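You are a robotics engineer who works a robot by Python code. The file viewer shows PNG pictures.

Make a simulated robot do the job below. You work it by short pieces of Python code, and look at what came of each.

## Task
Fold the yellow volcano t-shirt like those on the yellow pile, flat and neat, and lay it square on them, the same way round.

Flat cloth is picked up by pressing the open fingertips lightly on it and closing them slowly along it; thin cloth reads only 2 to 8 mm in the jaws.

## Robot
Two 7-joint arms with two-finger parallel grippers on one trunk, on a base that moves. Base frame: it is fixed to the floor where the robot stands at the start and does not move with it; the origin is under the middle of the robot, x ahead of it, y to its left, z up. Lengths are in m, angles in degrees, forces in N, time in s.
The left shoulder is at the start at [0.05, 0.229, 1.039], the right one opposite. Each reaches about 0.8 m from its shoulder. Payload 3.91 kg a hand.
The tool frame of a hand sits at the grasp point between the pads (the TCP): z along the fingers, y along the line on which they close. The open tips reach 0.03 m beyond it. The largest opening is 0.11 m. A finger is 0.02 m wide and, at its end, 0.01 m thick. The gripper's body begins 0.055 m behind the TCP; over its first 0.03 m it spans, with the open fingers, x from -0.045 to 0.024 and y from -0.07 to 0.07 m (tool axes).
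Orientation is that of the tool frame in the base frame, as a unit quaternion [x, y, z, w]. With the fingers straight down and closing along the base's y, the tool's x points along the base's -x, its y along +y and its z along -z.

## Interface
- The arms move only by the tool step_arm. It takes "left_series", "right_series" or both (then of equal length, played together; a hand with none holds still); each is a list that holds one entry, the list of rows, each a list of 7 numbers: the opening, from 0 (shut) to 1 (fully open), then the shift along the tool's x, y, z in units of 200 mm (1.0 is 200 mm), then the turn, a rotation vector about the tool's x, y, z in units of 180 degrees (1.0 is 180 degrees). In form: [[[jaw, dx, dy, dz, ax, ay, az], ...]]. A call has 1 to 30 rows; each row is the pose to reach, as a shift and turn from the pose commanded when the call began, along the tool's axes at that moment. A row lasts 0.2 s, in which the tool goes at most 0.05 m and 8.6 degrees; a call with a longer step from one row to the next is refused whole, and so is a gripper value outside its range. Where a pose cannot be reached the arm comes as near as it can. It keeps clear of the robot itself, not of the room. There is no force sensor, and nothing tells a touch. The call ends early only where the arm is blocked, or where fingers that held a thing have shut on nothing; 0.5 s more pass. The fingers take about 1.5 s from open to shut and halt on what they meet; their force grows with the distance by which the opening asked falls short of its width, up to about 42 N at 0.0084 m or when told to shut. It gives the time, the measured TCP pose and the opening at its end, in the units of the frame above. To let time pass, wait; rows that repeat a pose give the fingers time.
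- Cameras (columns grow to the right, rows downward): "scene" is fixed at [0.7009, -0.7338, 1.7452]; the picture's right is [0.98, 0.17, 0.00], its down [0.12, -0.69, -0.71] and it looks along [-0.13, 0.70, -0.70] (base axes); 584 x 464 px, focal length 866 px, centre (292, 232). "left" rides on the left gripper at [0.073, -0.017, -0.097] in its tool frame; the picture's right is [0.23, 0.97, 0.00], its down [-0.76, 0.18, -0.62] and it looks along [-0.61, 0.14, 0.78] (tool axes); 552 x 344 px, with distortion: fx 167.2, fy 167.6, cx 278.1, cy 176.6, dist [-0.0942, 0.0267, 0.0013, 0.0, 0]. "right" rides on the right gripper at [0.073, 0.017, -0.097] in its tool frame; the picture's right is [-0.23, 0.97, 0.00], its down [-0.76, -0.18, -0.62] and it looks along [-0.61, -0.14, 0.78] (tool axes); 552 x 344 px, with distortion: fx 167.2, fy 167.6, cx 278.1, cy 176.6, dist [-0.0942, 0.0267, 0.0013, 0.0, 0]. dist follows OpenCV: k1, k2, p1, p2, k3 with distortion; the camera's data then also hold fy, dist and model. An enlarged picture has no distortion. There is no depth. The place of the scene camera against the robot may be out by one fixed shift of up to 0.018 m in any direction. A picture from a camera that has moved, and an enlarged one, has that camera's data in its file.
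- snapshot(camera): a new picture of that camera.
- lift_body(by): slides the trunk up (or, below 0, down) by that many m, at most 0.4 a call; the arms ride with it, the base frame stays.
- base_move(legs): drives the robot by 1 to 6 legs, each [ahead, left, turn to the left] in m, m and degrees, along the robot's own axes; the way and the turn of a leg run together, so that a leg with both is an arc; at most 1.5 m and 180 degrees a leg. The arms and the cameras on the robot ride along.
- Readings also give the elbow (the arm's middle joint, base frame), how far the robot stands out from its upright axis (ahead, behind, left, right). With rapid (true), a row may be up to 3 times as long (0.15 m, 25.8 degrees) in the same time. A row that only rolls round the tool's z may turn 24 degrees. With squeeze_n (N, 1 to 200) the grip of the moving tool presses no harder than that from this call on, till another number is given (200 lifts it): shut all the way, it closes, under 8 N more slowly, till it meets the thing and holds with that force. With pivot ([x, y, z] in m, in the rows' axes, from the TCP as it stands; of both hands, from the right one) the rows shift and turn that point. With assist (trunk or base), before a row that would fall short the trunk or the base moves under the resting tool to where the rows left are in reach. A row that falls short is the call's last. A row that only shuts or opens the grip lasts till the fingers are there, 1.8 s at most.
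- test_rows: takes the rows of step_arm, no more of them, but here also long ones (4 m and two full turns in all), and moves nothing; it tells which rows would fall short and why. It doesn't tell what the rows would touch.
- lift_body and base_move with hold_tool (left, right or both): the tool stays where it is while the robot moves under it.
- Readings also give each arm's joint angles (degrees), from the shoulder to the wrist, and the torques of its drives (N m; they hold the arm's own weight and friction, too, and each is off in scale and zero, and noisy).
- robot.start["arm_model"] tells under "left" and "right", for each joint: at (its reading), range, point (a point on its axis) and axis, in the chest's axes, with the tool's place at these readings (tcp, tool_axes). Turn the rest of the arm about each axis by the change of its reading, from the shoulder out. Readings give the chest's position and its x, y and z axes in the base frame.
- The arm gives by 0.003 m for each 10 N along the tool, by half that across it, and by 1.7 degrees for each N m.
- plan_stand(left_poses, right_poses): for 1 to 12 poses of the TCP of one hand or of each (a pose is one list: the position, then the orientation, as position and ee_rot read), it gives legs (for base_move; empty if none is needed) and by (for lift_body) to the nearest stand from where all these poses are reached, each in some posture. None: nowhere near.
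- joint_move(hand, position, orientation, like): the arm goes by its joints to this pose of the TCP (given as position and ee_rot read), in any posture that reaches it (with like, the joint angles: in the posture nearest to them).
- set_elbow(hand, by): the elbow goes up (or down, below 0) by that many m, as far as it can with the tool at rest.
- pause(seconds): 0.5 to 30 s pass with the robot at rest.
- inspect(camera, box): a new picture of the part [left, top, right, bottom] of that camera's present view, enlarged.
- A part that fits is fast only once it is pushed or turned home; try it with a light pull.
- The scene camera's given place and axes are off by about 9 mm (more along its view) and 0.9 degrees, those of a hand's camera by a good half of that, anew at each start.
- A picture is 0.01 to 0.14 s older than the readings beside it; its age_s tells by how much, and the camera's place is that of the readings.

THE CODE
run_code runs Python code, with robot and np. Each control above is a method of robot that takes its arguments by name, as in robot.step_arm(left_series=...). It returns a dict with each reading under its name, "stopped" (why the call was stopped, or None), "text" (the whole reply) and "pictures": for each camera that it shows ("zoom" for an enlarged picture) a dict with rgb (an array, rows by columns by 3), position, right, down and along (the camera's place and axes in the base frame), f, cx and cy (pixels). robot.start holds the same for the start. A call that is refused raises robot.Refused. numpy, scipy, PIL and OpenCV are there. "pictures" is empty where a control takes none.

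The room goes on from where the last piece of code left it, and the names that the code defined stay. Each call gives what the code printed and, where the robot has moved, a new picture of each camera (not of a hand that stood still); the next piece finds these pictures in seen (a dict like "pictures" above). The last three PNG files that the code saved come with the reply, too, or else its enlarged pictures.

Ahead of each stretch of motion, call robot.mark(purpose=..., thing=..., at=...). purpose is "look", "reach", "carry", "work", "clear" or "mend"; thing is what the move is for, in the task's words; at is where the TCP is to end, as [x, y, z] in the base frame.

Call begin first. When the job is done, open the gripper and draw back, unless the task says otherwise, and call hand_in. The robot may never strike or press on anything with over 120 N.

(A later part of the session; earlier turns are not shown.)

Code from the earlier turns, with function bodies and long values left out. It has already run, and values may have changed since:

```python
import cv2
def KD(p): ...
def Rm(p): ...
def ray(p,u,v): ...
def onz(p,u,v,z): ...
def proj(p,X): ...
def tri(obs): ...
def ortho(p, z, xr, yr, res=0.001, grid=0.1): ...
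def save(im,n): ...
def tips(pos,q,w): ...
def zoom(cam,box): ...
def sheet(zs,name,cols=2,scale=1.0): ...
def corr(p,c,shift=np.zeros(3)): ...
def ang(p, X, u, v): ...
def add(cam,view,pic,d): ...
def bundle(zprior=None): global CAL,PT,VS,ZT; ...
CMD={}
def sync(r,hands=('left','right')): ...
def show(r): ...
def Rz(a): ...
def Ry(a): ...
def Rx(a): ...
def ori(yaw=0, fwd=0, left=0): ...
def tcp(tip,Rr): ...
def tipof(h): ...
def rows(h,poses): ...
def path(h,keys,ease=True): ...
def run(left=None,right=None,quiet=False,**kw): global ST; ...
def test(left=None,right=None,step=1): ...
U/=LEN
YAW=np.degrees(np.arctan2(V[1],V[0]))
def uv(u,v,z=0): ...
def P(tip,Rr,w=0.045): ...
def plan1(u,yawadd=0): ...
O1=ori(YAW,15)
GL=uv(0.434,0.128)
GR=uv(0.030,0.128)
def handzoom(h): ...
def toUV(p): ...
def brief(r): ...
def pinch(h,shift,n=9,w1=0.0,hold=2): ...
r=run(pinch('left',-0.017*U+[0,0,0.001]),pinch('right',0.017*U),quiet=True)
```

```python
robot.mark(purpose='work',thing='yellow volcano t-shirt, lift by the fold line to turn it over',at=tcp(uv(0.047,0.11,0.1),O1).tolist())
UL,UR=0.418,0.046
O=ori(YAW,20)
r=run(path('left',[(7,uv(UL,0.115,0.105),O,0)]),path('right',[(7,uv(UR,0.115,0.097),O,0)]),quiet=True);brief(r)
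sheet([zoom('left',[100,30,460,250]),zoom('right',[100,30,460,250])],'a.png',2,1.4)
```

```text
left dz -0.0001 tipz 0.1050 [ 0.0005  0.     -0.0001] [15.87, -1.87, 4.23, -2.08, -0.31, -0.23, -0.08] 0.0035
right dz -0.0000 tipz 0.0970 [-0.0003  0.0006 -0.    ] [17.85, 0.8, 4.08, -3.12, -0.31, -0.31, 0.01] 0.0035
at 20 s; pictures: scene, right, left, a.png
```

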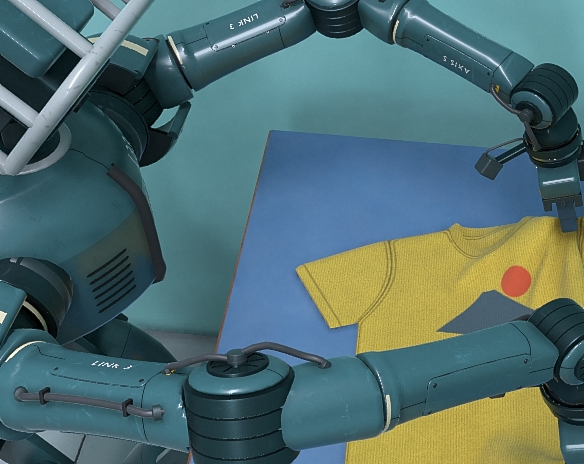

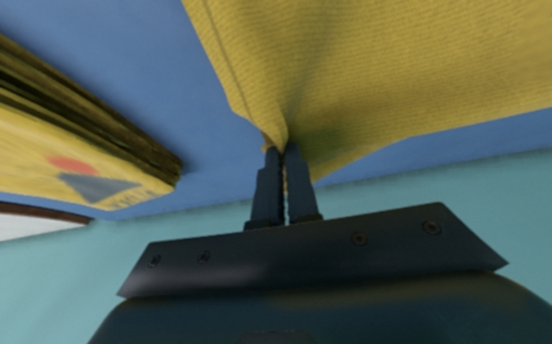

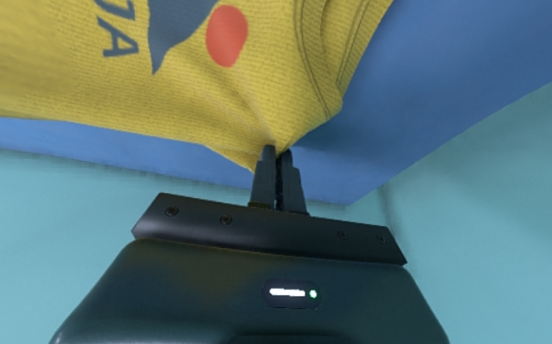

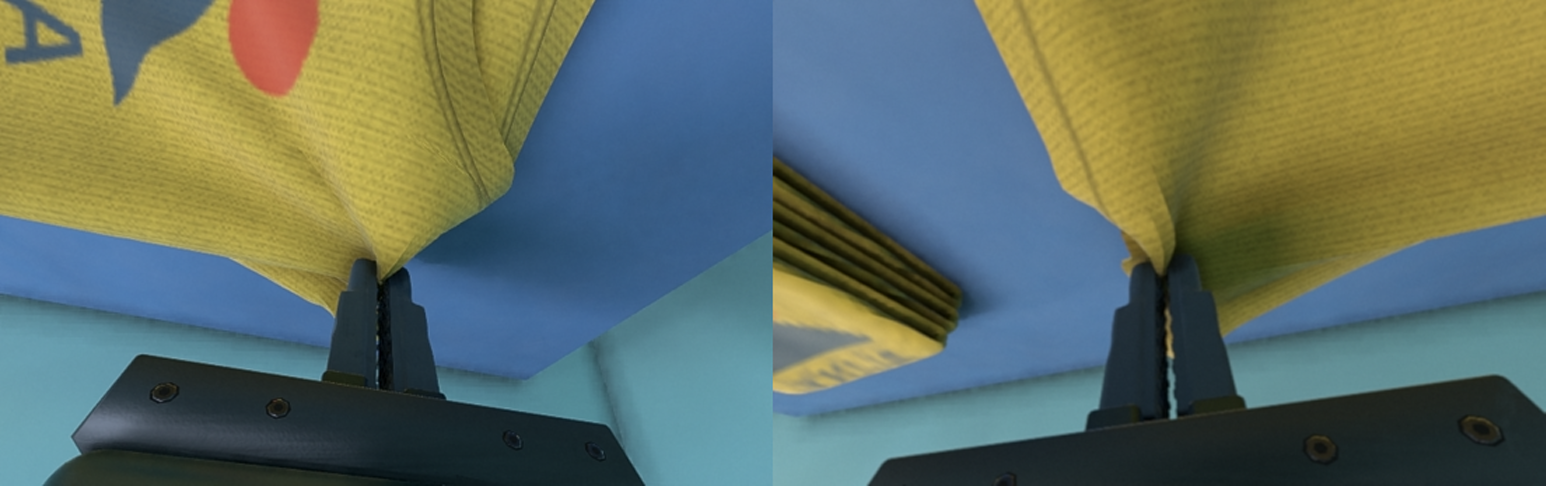

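```python
r=robot.lift_body(by=0.12); ST=r
for h in CMD: CMD[h][0]=CMD[h][0]+[0,0,0.12]
show(r)
def both(keys,uL=None,uR=None,dzL=0.005,dzR=-0.003):
    return (path('left',[(n,uv(UL if uL is None else uL,v,z+dzL),ori(YAW,t),0) for n,v,z,t in keys]),path('right',[(n,uv(UR if uR is None else uR,v,z+dzR),ori(YAW,t),0) for n,v,z,t in keys]))
pl,pr=both([(6,0.125,0.35,35),(7,0.165,0.45,50)])
t=test(pl,pr)
if 'every row' in t['text']:
    r=run(pl,pr)
```

```text
t 22.3 stopped None
left [0.8967, 0.1461, 1.0521] cmd [0.896  0.1462 1.0538] q [-0.022, 0.985, 0.005, 0.173] w 0.0035 
   j [112.7, 27.5, -119.8, 64.3, -75.2, 66.3, -144.5] tq [16.91, -1.7, 4.77, -1.9, -0.16, -0.12, -0.17] elbow [0.564, 0.2769, 1.2591]
right [0.9128, -0.2249, 1.0443] cmd [ 0.9116 -0.2255  1.0458] q [-0.019, 0.984, 0.005, 0.174] w 0.0035 
   j [111.1, 14.9, -122.6, 55.6, -68.6, 63.8, -146.8] tq [17.94, 0.39, 4.37, -3.25, -0.1, -0.16, -0.11] elbow [0.5851, -0.3721, 1.2589]
base [0.2524, -0.079, -0.2] chest [0.2488, -0.0793, 1.1589] out [0.69, 0.3, 0.43, 0.36]
every row is in reach
t 26.2 stopped None
left [0.9341, 0.1485, 1.2747] cmd [0.9332 0.1477 1.2749] q [-0.019, 0.906, 0.01, 0.423] w 0.0035 
   j [128.5, 27.1, -115.7, 61.8, -86.3, 59.1, -142.0] tq [15.02, -2.24, 4.1, -2.04, -0.5, -0.6, -0.09] elbow [0.527, 0.2741, 1.3301]
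right [0.9495, -0.2238, 1.2672] cmd [ 0.9488 -0.2239  1.2669] q [-0.019, 0.906, 0.008, 0.423] w 0.0035 
   j [127.3, 15.3, -119.4, 54.4, -78.9, 55.1, -143.2] tq [15.71, 0.3, 3.83, -3.43, -0.45, -0.56, -0.02] elbow [0.5449, -0.3742, 1.3359]
base [0.2523, -0.079, -0.2] chest [0.2485, -0.0794, 1.1596] out [0.73, 0.3, 0.43, 0.36]
at 27 s; pictures: scene, right, left
```

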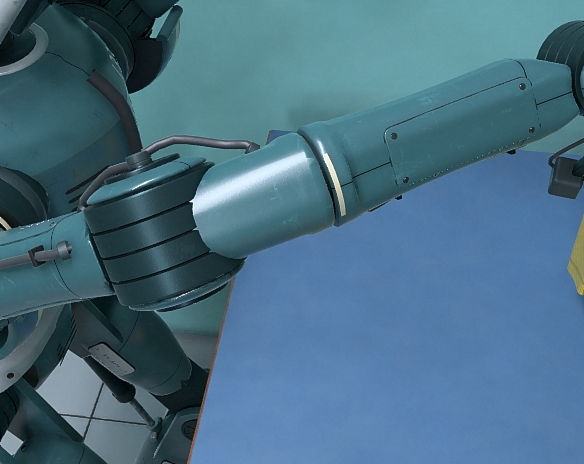

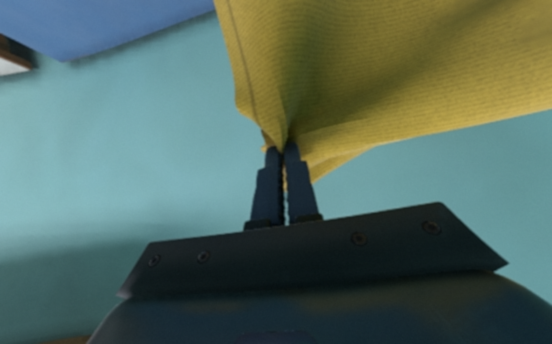

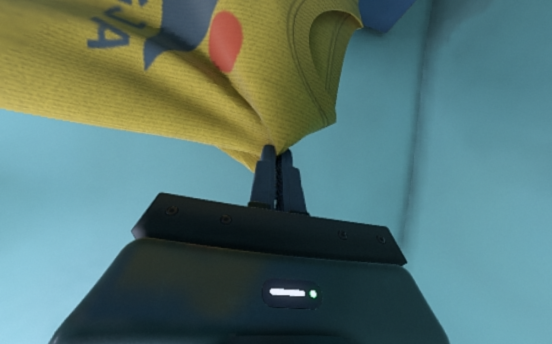

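```python
z=zoom('scene',[484,200,584,340]);sheet([z],'a.png',1)
SCn=corr(seen['scene'],CAL['scene'])
o,d=ray(SCn,580,294)
for y in(0.0,0.04,0.08,0.12): print(np.round(o+d*(y-o[1])/d[1],3))
print(np.round(proj(SCn,[uv(0.37,0.165,0.04),uv(0.37,0.13,0.04),uv(0.37,0.165,0.0),uv(0.46,0.165,0.14)])))
```

```text
[0.907 0.    0.93 ]
[0.919 0.04  0.886]
[0.931 0.08  0.843]
[0.943 0.12  0.8  ]
[[600. 287.]
 [573. 284.]
 [592. 306.]
 [611. 187.]]
at 27 s; pictures: a.png
```

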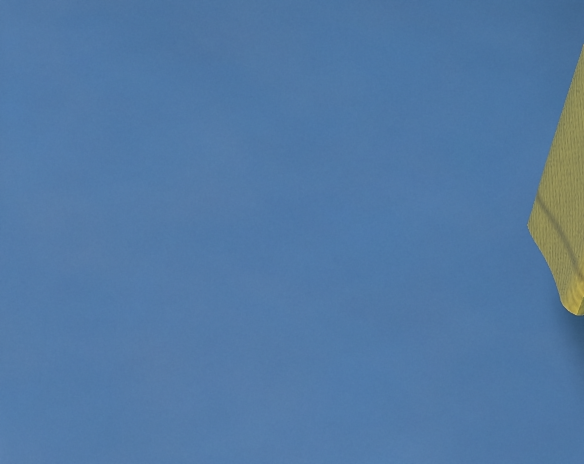

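```python
robot.mark(purpose='work',thing='yellow volcano t-shirt, lay face down with first side folded in',at=tcp(uv(UR,-0.24,0.01),ori(YAW,10)).tolist())
pl,pr=both([(5,0.115,0.385,45),(8,-0.02,0.275,32),(8,-0.16,0.15,18),(8,-0.262,0.05,8)])
t=test(pl,pr)
if 'every row' in t['text']:
    r=run(pl,pr)
```

```text
left hand would fall short: row 27, 28, 29 (row 27: joint 4 at its end (1 is at the shoulder); short by 0.018 m and 1.0 degrees; the last pose is in reach with the trunk moved by 0.05 m; with assist the robot looks for a place from which the rows are in reach)
at 27 s; pictures: scene
```

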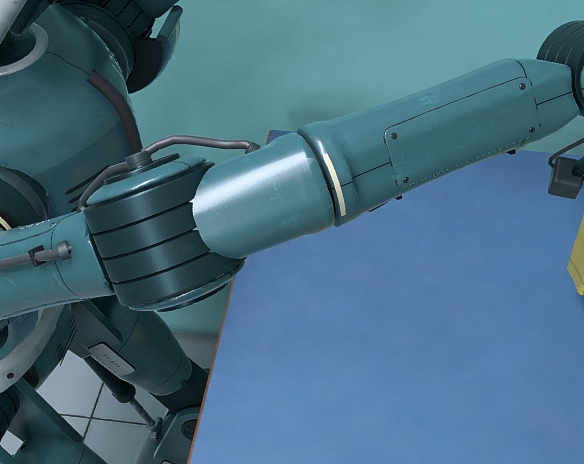

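```python
pl,pr=both([(5,0.118,0.385,45),(8,-0.015,0.275,30),(8,-0.155,0.15,12),(8,-0.255,0.05,-2)])
t=test(pl,pr)
if 'every row' in t['text']:
    r=run(pl,pr)
```

```text
every row is in reach
t 32.9 stopped None
left [0.538, 0.1313, 0.8856] cmd [0.5376 0.1311 0.8856] q [-0.022, 1.0, -0.002, -0.016] w 0.0035 
   j [103.8, 57.4, -125.9, 137.2, -101.1, 68.3, -98.2] tq [7.54, -1.45, 3.44, 1.64, 0.01, 0.04, -0.16] elbow [0.4768, 0.402, 1.1909]
right [0.5538, -0.2399, 0.8771] cmd [ 0.5532 -0.2405  0.8776] q [-0.023, 1.0, -0.001, -0.016] w 0.0035 
   j [104.2, 41.9, -126.6, 131.7, -98.4, 63.2, -94.7] tq [10.6, -0.39, 4.3, 0.72, 0.2, 0.08, -0.07] elbow [0.535, -0.5039, 1.2071]
base [0.2523, -0.079, -0.2] chest [0.2486, -0.0795, 1.1589] out [0.36, 0.3, 0.55, 0.49]
at 33 s; pictures: scene, right, left
```

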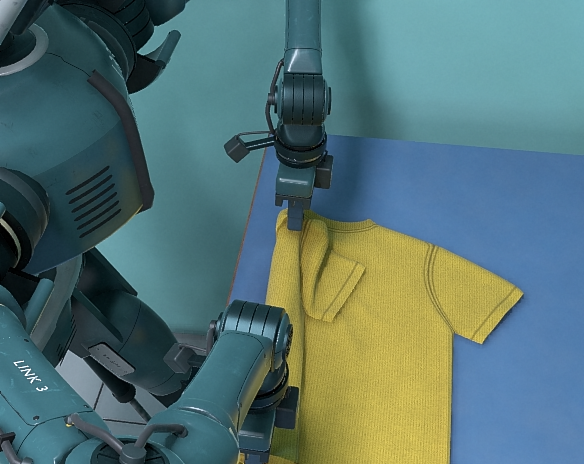

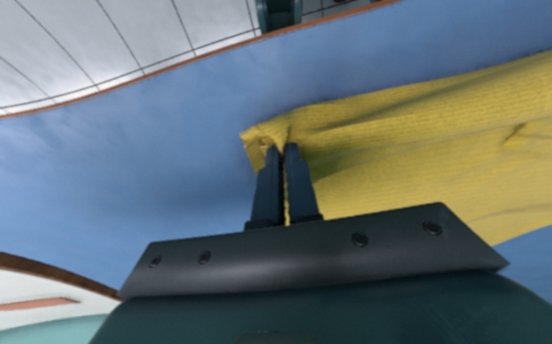

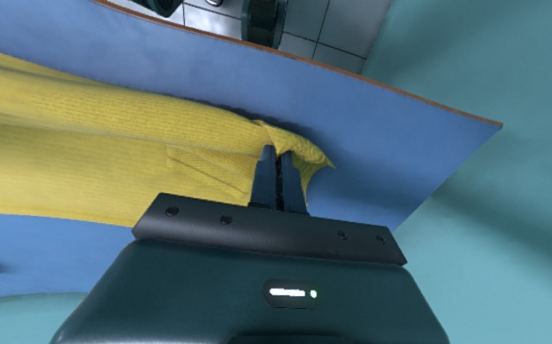

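```python
def scene_ortho(box=(230,180,560,464),z=0.004,xr=(0.45,0.98),yr=(-0.24,0.28),res=0.0006):
    # stitched from four enlarged pictures
    x0,y0,x1,y1=box; xm,ym=(x0+x1)/2,(y0+y1)/2; acc=None
    for b in([x0,y0,xm+6,ym+6],[xm-6,y0,x1,ym+6],[x0,ym-6,xm+6,y1],[xm-6,ym-6,x1,y1]):
        p=corr(zoom('scene',b),CAL['scene']); im=ortho(p,ZT+z,xr,yr,res,0)
        q=dict(p);q['rgb']=np.full_like(p['rgb'],255); m=ortho(q,ZT+z,xr,yr,res,0)[:,:,0]==255
        m=cv2.erode(m.astype(np.uint8),np.ones((3,3),np.uint8))>0
        if acc is None: acc=im
        acc[m]=im[m]
    return gridon(acc,xr,yr,res)
def gridon(im,xr,yr,res,grid=0.05):
    for x in np.arange(np.ceil(xr[0]/grid)*grid,xr[1],grid):
        r=int(round((xr[1]-x)/res))
        if r<im.shape[0]: im[r,::5]=255; cv2.putText(im,f'{x:.2f}',(2,r-2),0,0.4,(255,255,255),1)
    for y in np.arange(np.ceil(yr[0]/grid)*grid,yr[1],grid):
        c=int(round((yr[1]-y)/res))
        if c<im.shape[1]: im[::5,c]=255; cv2.putText(im,f'{y:.2f}',(c+2,12),0,0.4,(255,255,255),1)
    return im
save(scene_ortho(),'o.png')
sheet([zoom('scene',[255,195,395,330]),zoom('left',[150,70,390,220]),zoom('right',[200,70,440,220]),zoom('right',[215,100,335,175])],'a.png',2,1.2)
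```

```text
at 33 s; pictures: o.png, a.png
```

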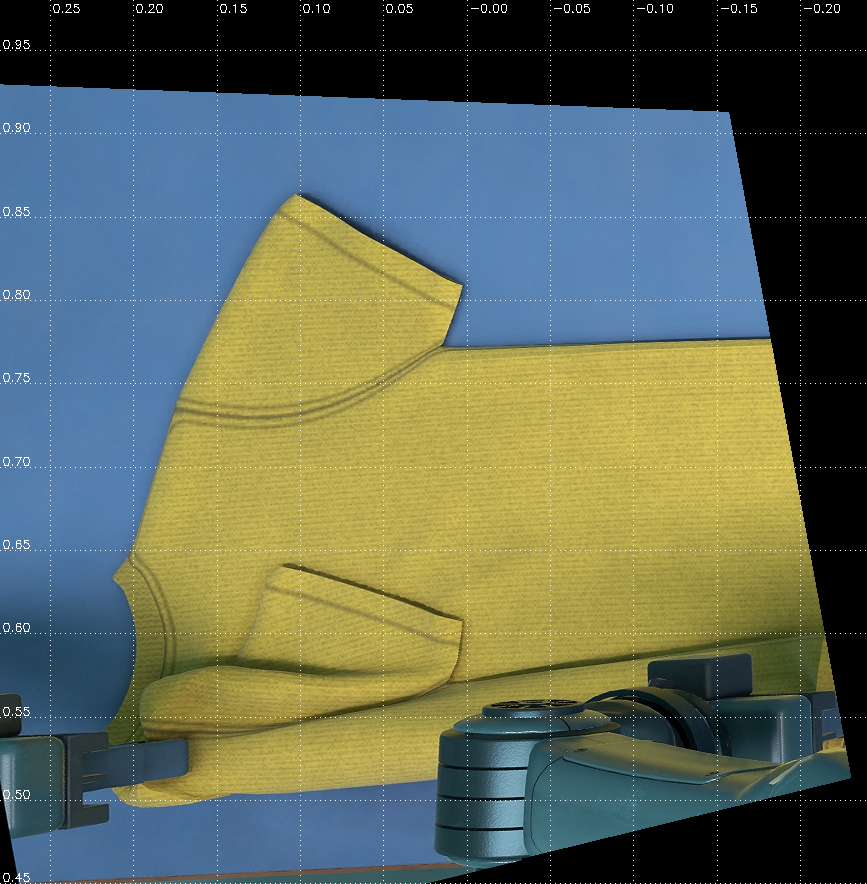

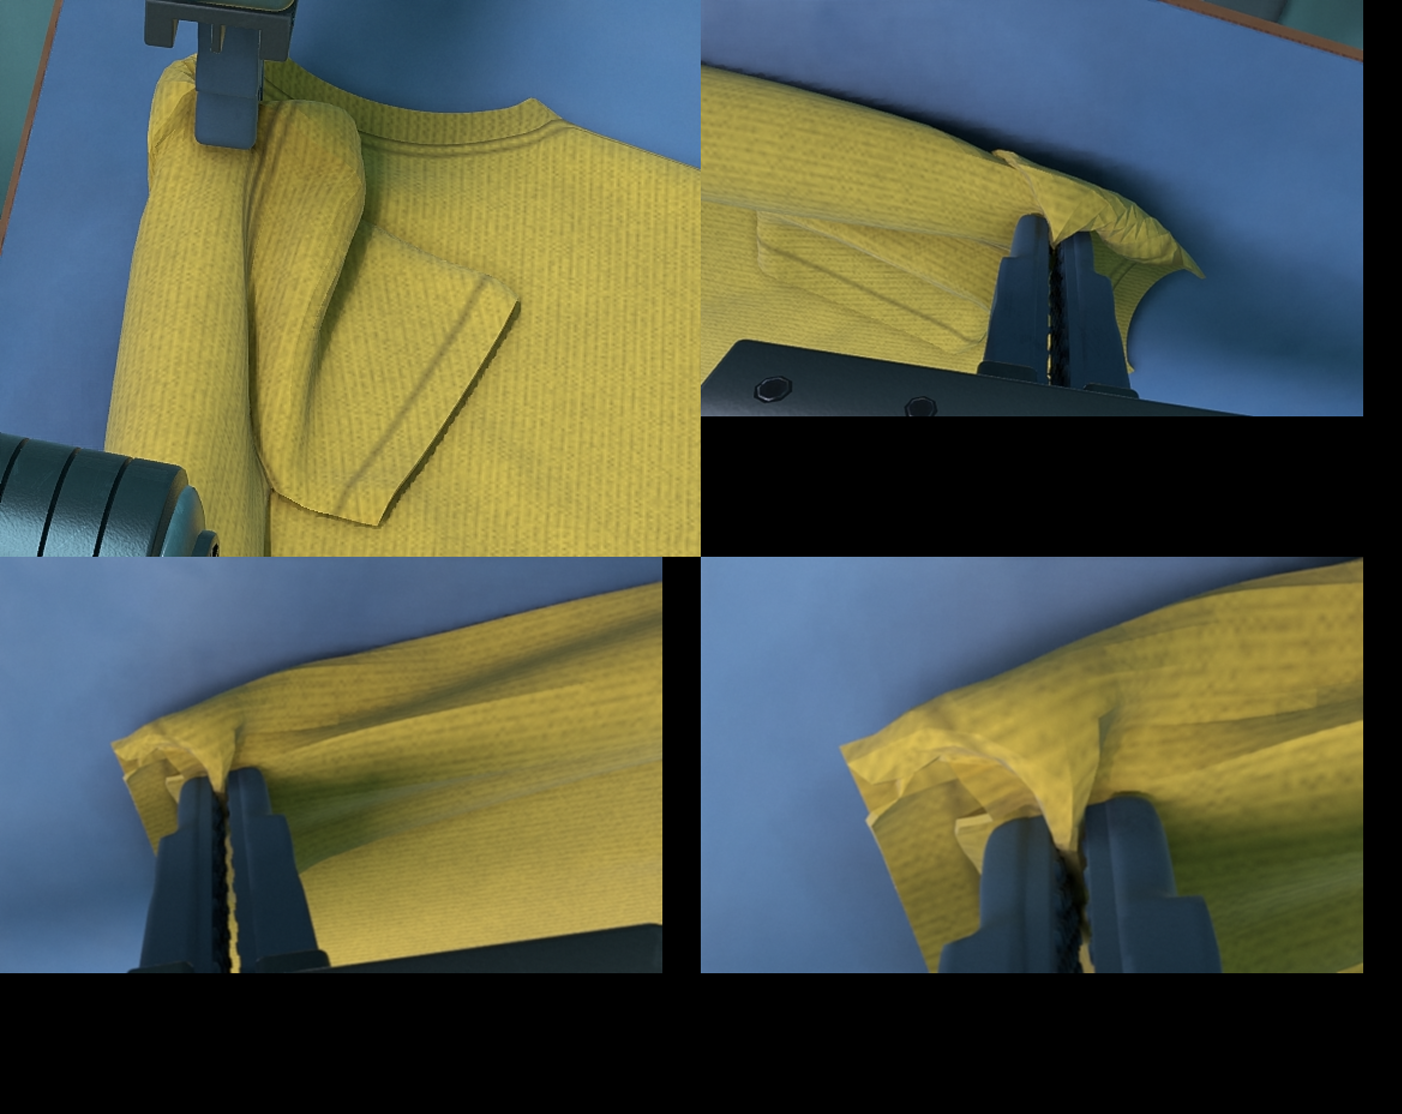

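```python
O=ori(YAW,-4)
TL=np.array([0.514,0.1305,ZT]);TR=np.array([0.528,-0.2415,ZT])
pl=path('left',[(3,TL+[0.004,0,0.032],O,0),(3,TL+[0,0,0.011],O,0)]);pr=path('right',[(3,TR+[0.004,0,0.026],O,0),(3,TR+[0,0,0.005],O,0)])
t=test(pl,pr)
if 'every row' in t['text']:
    r=run(pl,pr,quiet=True);brief(r)
    sheet([zoom('scene',[245,195,385,330]),zoom('left',[150,70,390,220]),zoom('right',[200,70,440,220]),zoom('right',[215,100,335,175])],'a.png',2,1.2)
```

```text
every row is in reach
left dz 0.0006 tipz 0.0110 [ 0.0001 -0.0004  0.0006] [6.42, -0.93, 2.55, 2.03, 0.08, 0.04, -0.06] 0.0035
right dz 0.0011 tipz 0.0050 [0.001  0.0006 0.0011] [9.0, 0.49, 3.38, 1.46, 0.06, -0.03, -0.08] 0.0035
at 35 s; pictures: scene, right, left, a.png
```

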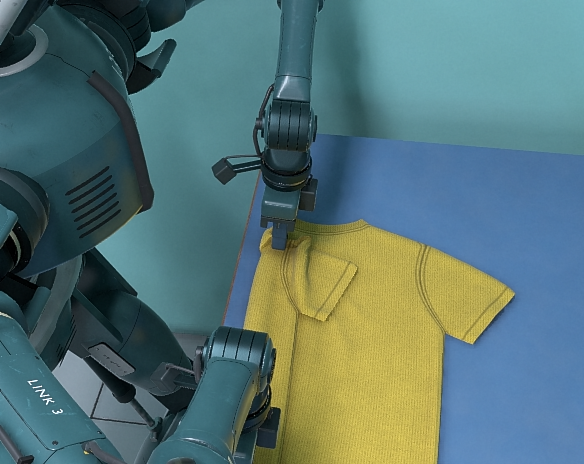

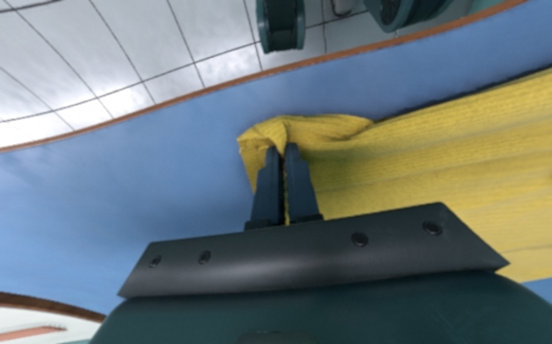

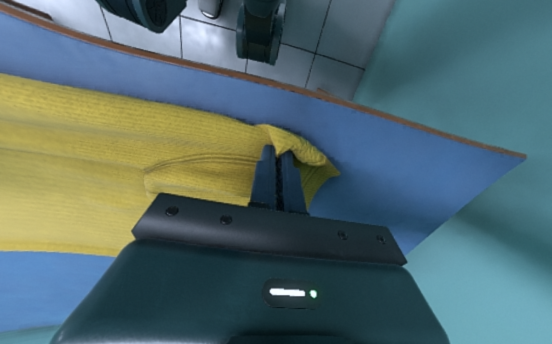

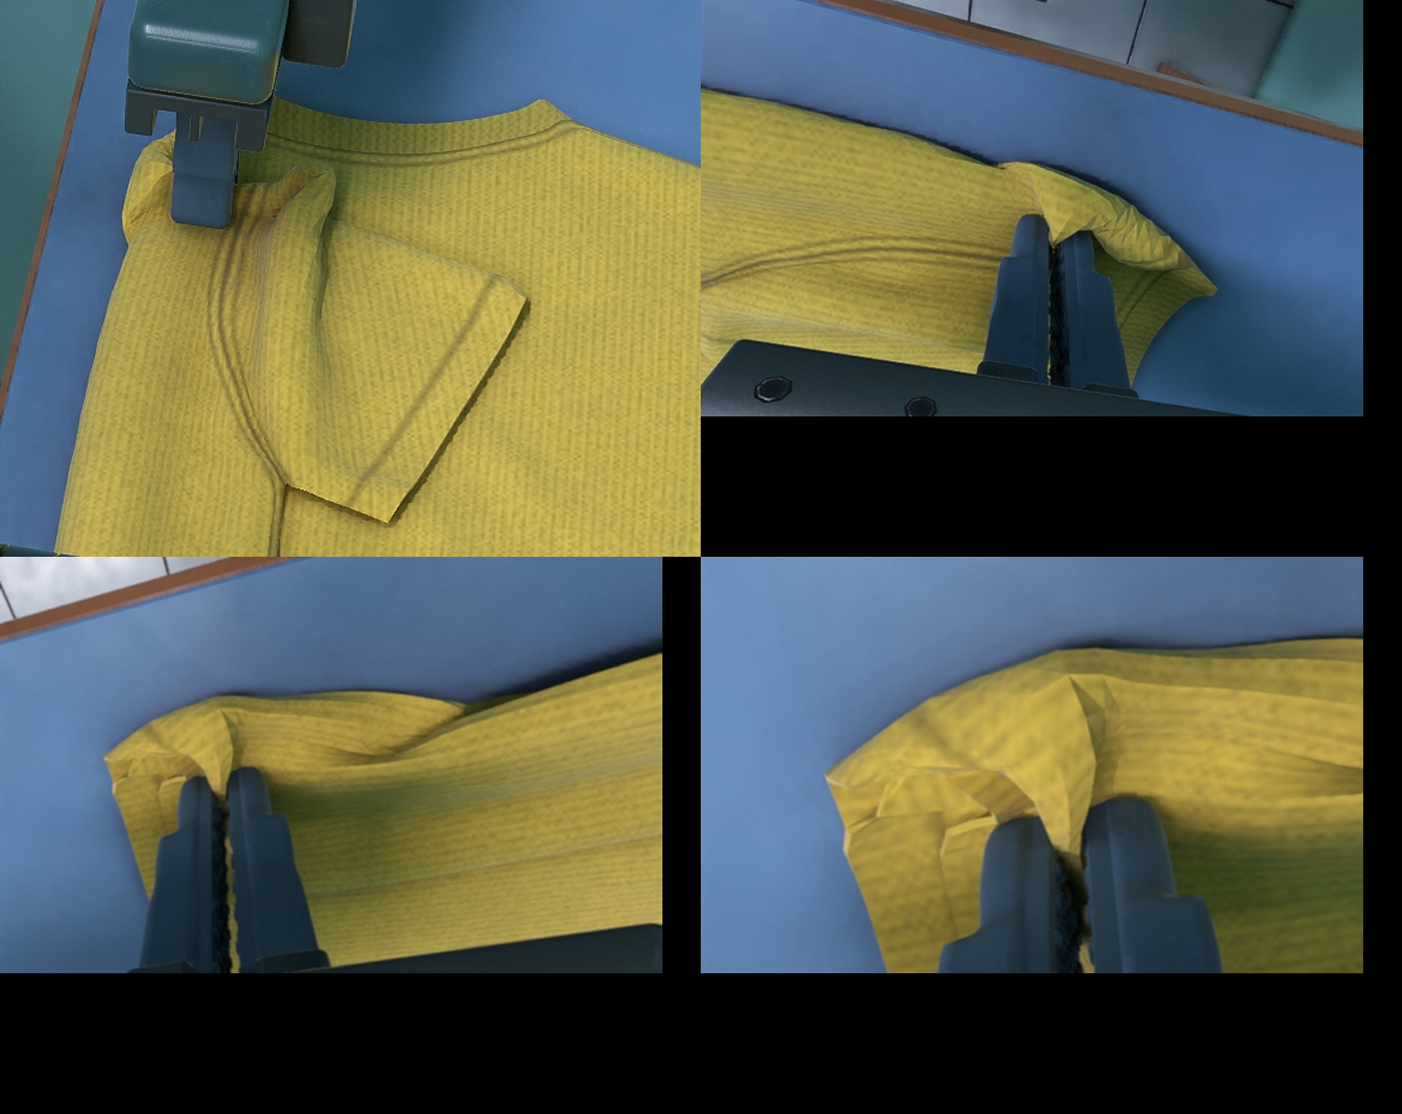

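```python
save(scene_ortho(xr=(0.43,0.9)),'o.png')
def hand_ortho(h,z,xr,yr,res=0.0006,boxes=None):
    acc=None
    for b in boxes or ([0,0,290,180],[262,0,552,180],[0,110,290,290],[262,110,552,290]):
        p=corr(zoom(h,b),CAL[h],VSH[h]); im=ortho(p,ZT+z,xr,yr,res,0)
        q=dict(p);q['rgb']=np.full_like(p['rgb'],255); m=ortho(q,ZT+z,xr,yr,res,0)[:,:,0]==255
        m=cv2.erode(m.astype(np.uint8),np.ones((3,3),np.uint8))>0
        if acc is None: acc=im
        acc[m]=im[m]
    return gridon(acc,xr,yr,res)
VSH={'left':np.array([0.001,-0.002,-0.003]),'right':np.array([-0.001,0.002,0.003])}
save(np.vstack([hand_ortho('right',0.008,(0.44,0.8),(-0.36,0.1)),hand_ortho('left',0.008,(0.44,0.8),(-0.2,0.26))[:,:766]][:1]),'p.png')
```

```text
at 35 s; pictures: o.png, p.png
```

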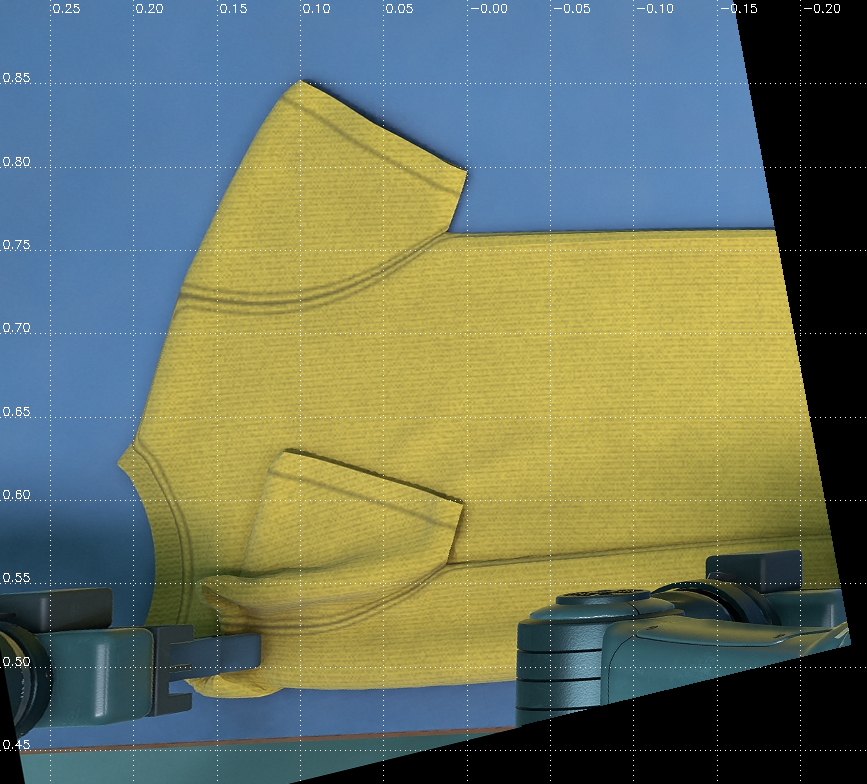

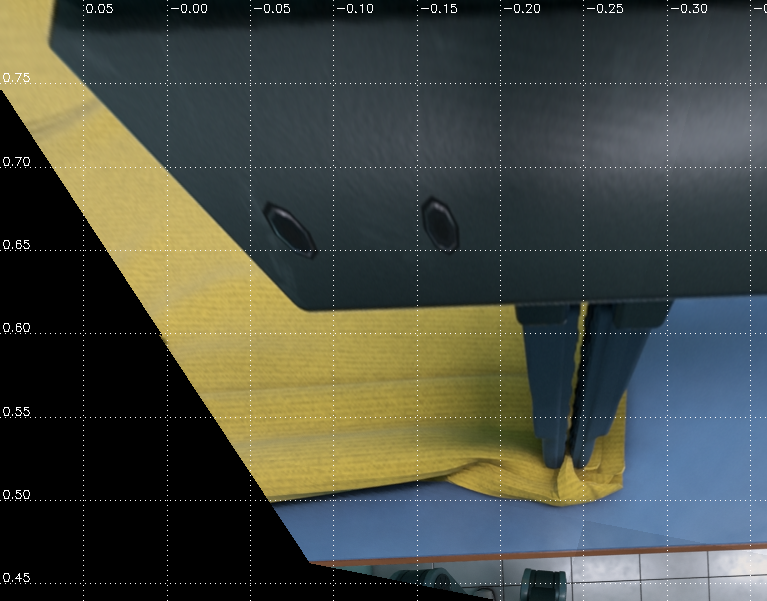

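```python
robot.mark(purpose='clear',thing='yellow volcano t-shirt, first side fold',at=[0.56,0.15,0.96])
def release(h,shift,w1=0.042,n=5):
    t0=tipof(h);Rr=CMD[h][1]
    return [(tcp(t0+np.array(shift)*i/n,Rr),Rr,(0.006+(w1-0.006)*i/n)/0.11) for i in range(1,n+1)]
r=run(release('left',0.017*U),release('right',-0.017*U),quiet=True);brief(r)
sheet([zoom('scene',[245,195,385,330]),zoom('left',[150,70,390,220]),zoom('right',[200,70,440,220]),zoom('right',[215,100,335,175])],'a.png',2,1.2)
```

```text
left dz -0.0002 tipz 0.0110 [ 0.0005  0.0002 -0.0002] [7.61, -1.35, 3.29, 2.39, 0.06, 0.09, -0.1] 0.0424
right dz 0.0002 tipz 0.0050 [0.0011 0.0005 0.0002] [10.02, 0.25, 3.43, 1.99, 0.15, 0.2, -0.07] 0.0421
at 36 s; pictures: scene, right, left, a.png
```

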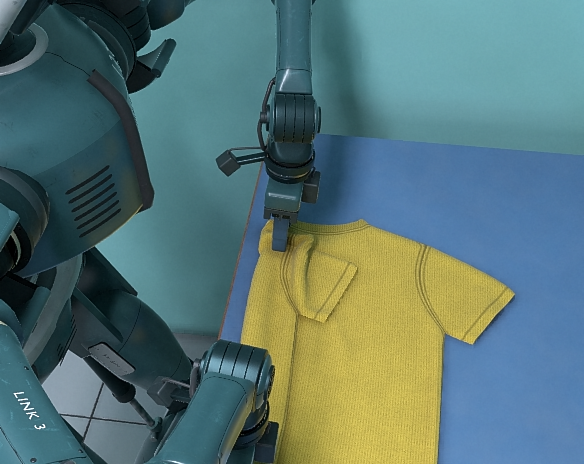

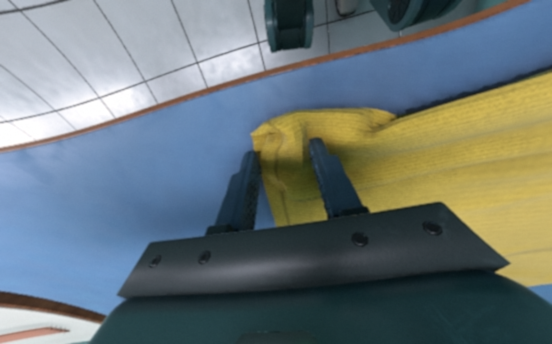

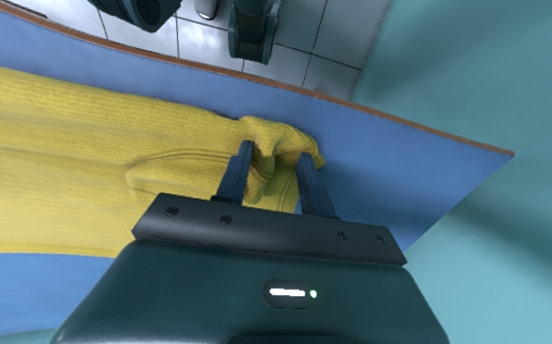

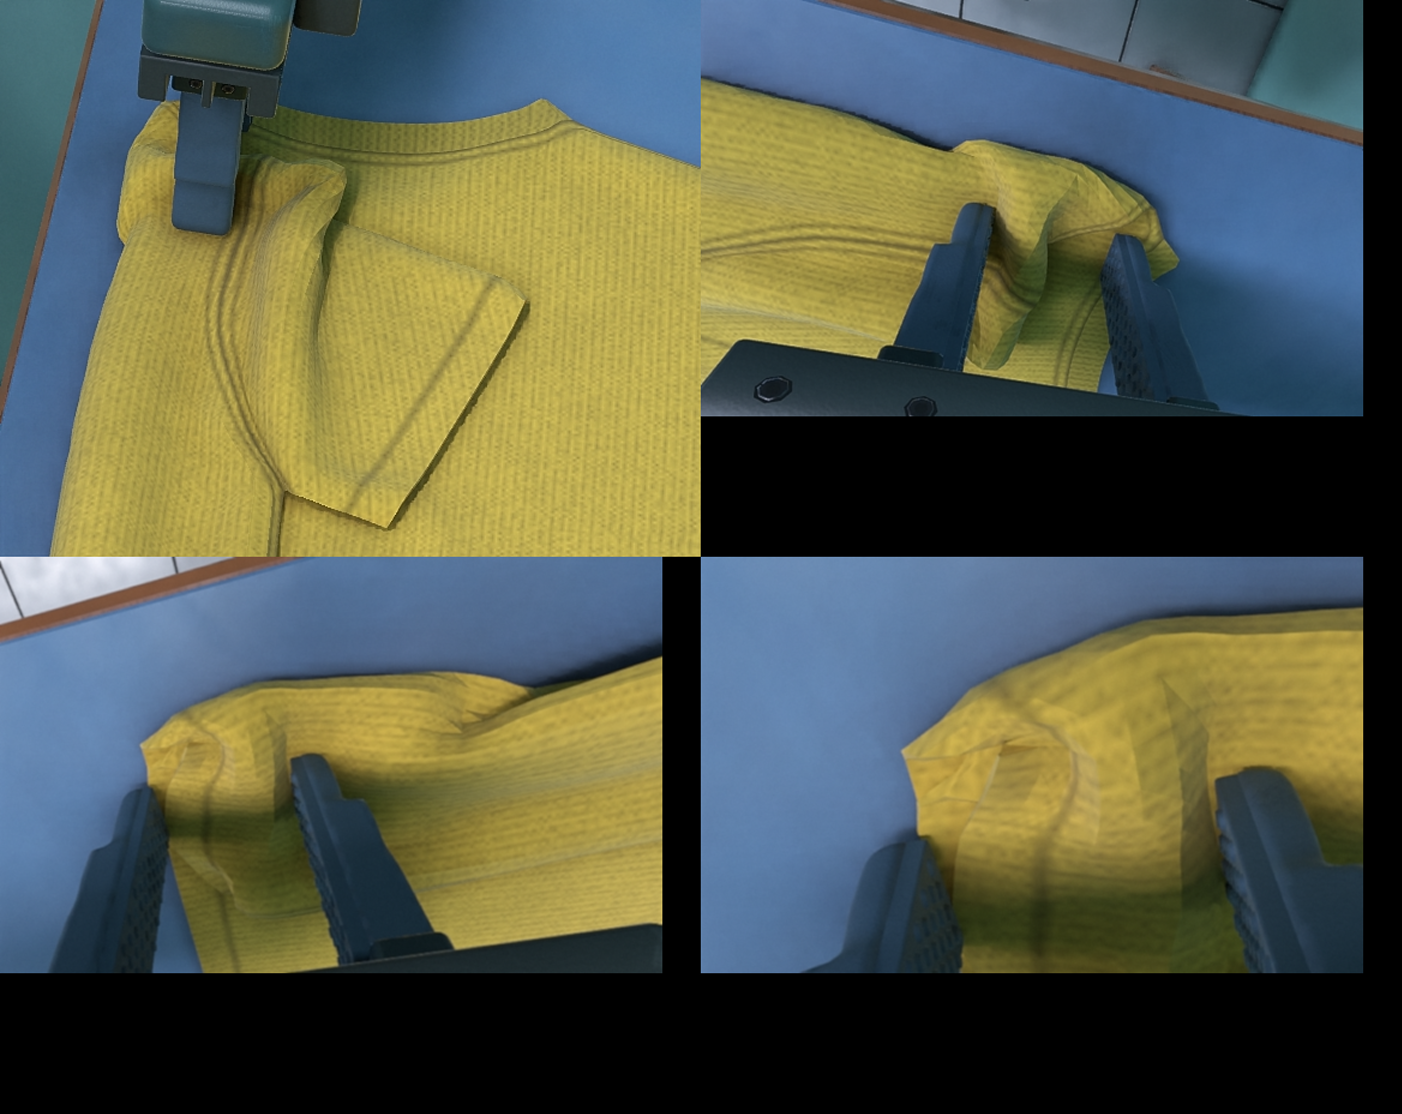

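```python
robot.mark(purpose='reach',thing='yellow volcano t-shirt, far sleeve and far hem corner',at=[0.815,0.088,0.835])
pl=path('left',[(3,tipof('left')+[0.005,0,0.05],ori(YAW+3,-4),0.042),(9,[0.70,0.12,ZT+0.17],ori(55,0),0.042)])
pr=path('right',[(3,tipof('right')+[0.005,0,0.05],ori(YAW-3,-4),0.042),(9,[0.66,-0.27,ZT+0.17],ori(-50,0),0.042)])
t=test(pl,pr)
if 'every row' in t['text']:
    r=run(pl,pr)
    save(scene_ortho(xr=(0.43,0.9)),'o.png')
    save(hand_ortho('right',0.008,(0.44,0.85),(-0.36,0.1)),'p.png')
    sheet([zoom('scene',[240,205,380,340]),zoom('scene',[200,340,360,464])],'a.png',2,1.2)
```

```text
every row is in reach
t 39.2 stopped None
left [0.701, 0.12, 1.0004] cmd [0.7    0.12   1.0006] q [-0.462, 0.887, -0.001, -0.002] w 0.0424 
   j [108.6, 45.6, -108.2, 104.6, -78.5, 82.3, -68.6] tq [12.69, -1.16, 5.77, -0.11, -0.11, -0.07, -0.11] elbow [0.52, 0.3569, 1.227]
right [0.6608, -0.2699, 1.0004] cmd [ 0.66   -0.27    1.0006] q [0.422, 0.906, 0.003, 0.0] w 0.0421 
   j [112.8, 47.4, -111.7, 114.1, -77.8, 79.5, -67.4] tq [11.33, -1.68, 5.14, -0.69, -0.08, -0.13, -0.04] elbow [0.5068, -0.5252, 1.239]
base [0.2523, -0.079, -0.2] chest [0.2485, -0.0795, 1.1593] out [0.51, 0.3, 0.51, 0.51]
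at 39 s; pictures: scene, right, left, o.png, p.png, a.png
```

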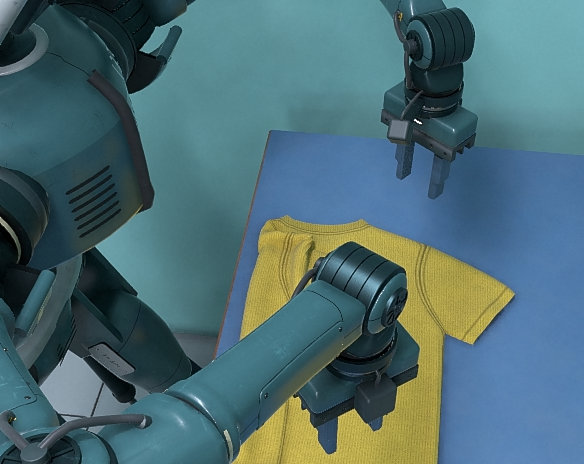

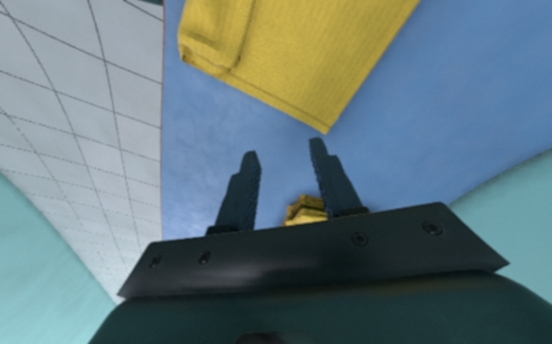

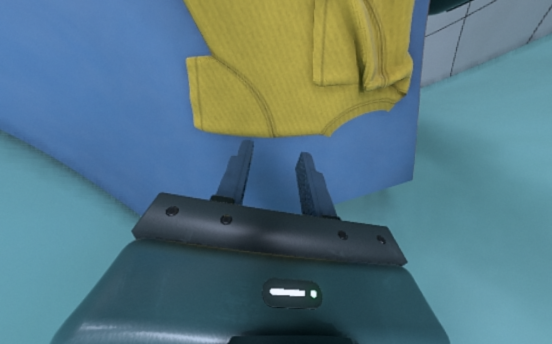

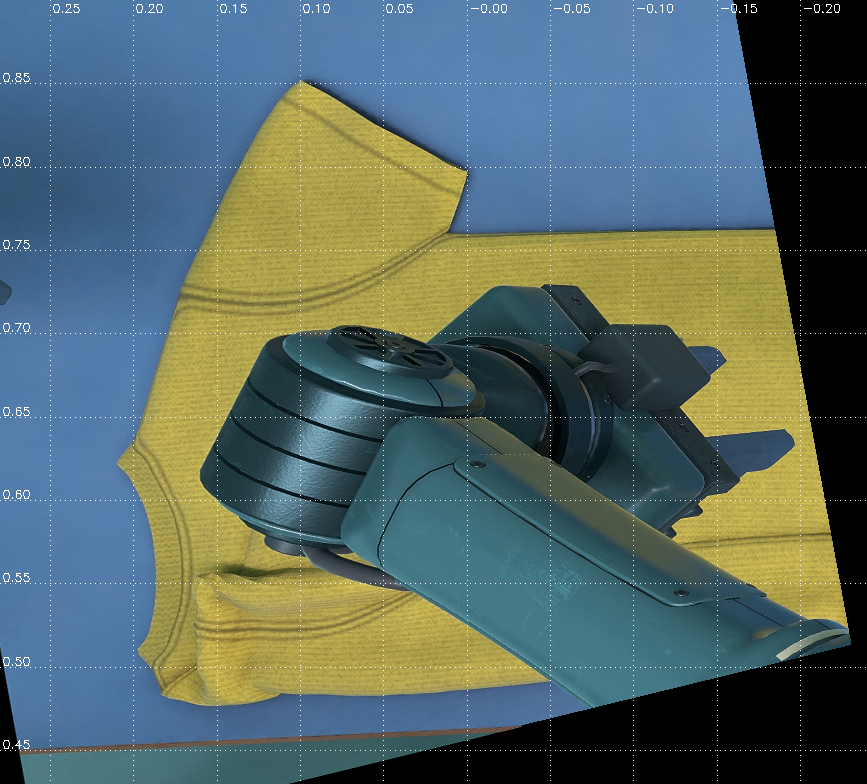

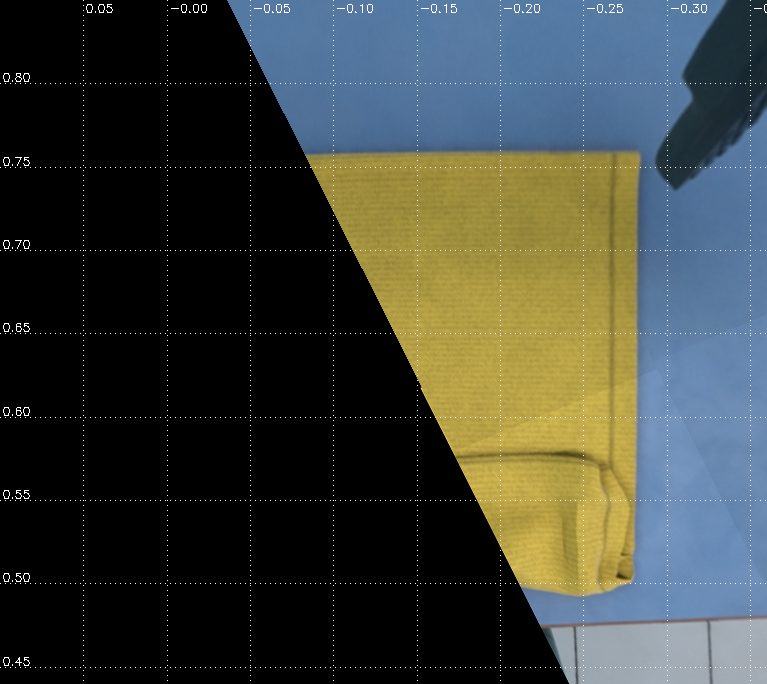

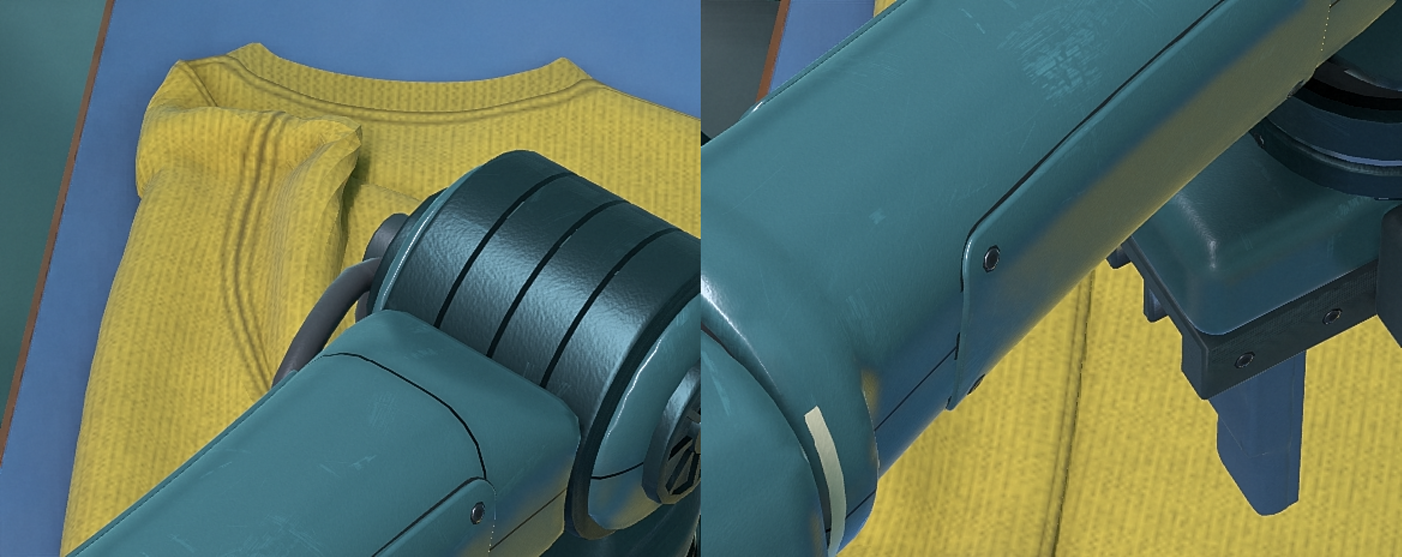

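```python
sheet([zoom('left',[295,10,430,120]),zoom('right',[165,0,285,90])],'a.png',2,1.5)
save(hand_ortho('left',0.008,(0.44,0.88),(-0.1,0.26),0.0005),'p.png')
```

```text
at 39 s; pictures: a.png, p.png
```

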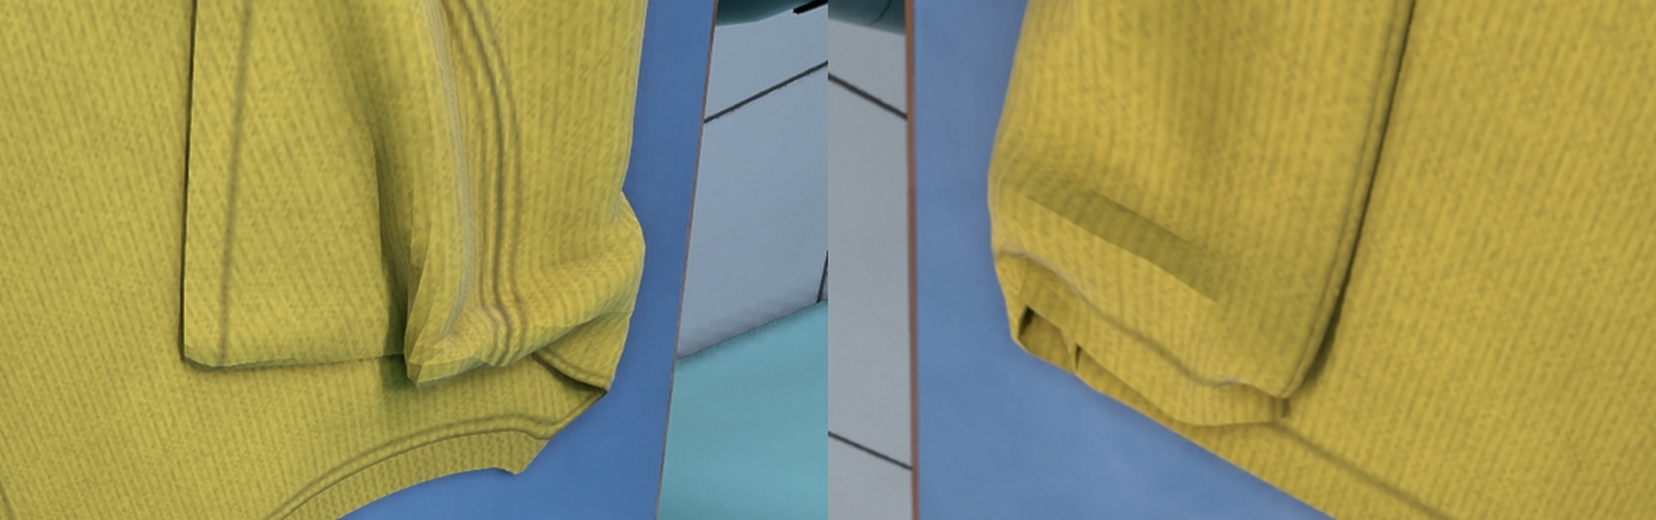

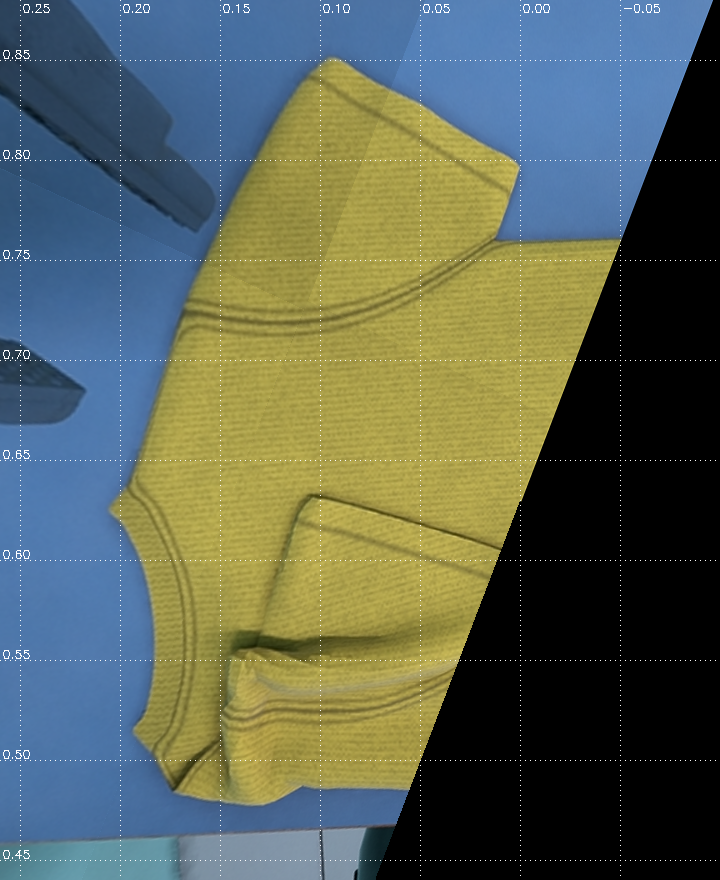

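```python
robot.mark(purpose='work',thing='yellow volcano t-shirt, smooth the pleat in the folded sleeve',at=[0.552,0.113,0.84])
OL=ori(79,0);OR=ori(-90,0)
SL=np.array([0.552,0.113,ZT]);GR2=np.array([0.732,-0.268,ZT])
pl=path('left',[(7,SL+[0.01,0,0.06],OL,0.058),(4,SL+[0,0,0.0095],OL,0.058)])
pr=path('right',[(7,GR2+[-0.005,0,0.06],OR,0.034),(4,GR2+[0,0,0.012],OR,0.034)])
t=test(pl,pr)
if 'every row' in t['text']:
    r=run(pl,pr,quiet=True);brief(r)
    sheet([zoom('scene',[245,205,385,340]),zoom('left',[150,70,390,220]),zoom('right',[200,70,440,220])],'a.png',2,1.2)
```

```text
every row is in reach
left dz -0.0004 tipz 0.0095 [ 0.0002 -0.0005 -0.0004] [8.6, -1.25, 3.89, 2.04, 0.03, 0.01, -0.1] 0.0582
right dz -0.0008 tipz 0.0120 [ 0.0005  0.0006 -0.0008] [14.82, 0.55, 5.7, -0.17, 0.04, -0.01, 0.01] 0.0334
at 42 s; pictures: scene, right, left, a.png
```

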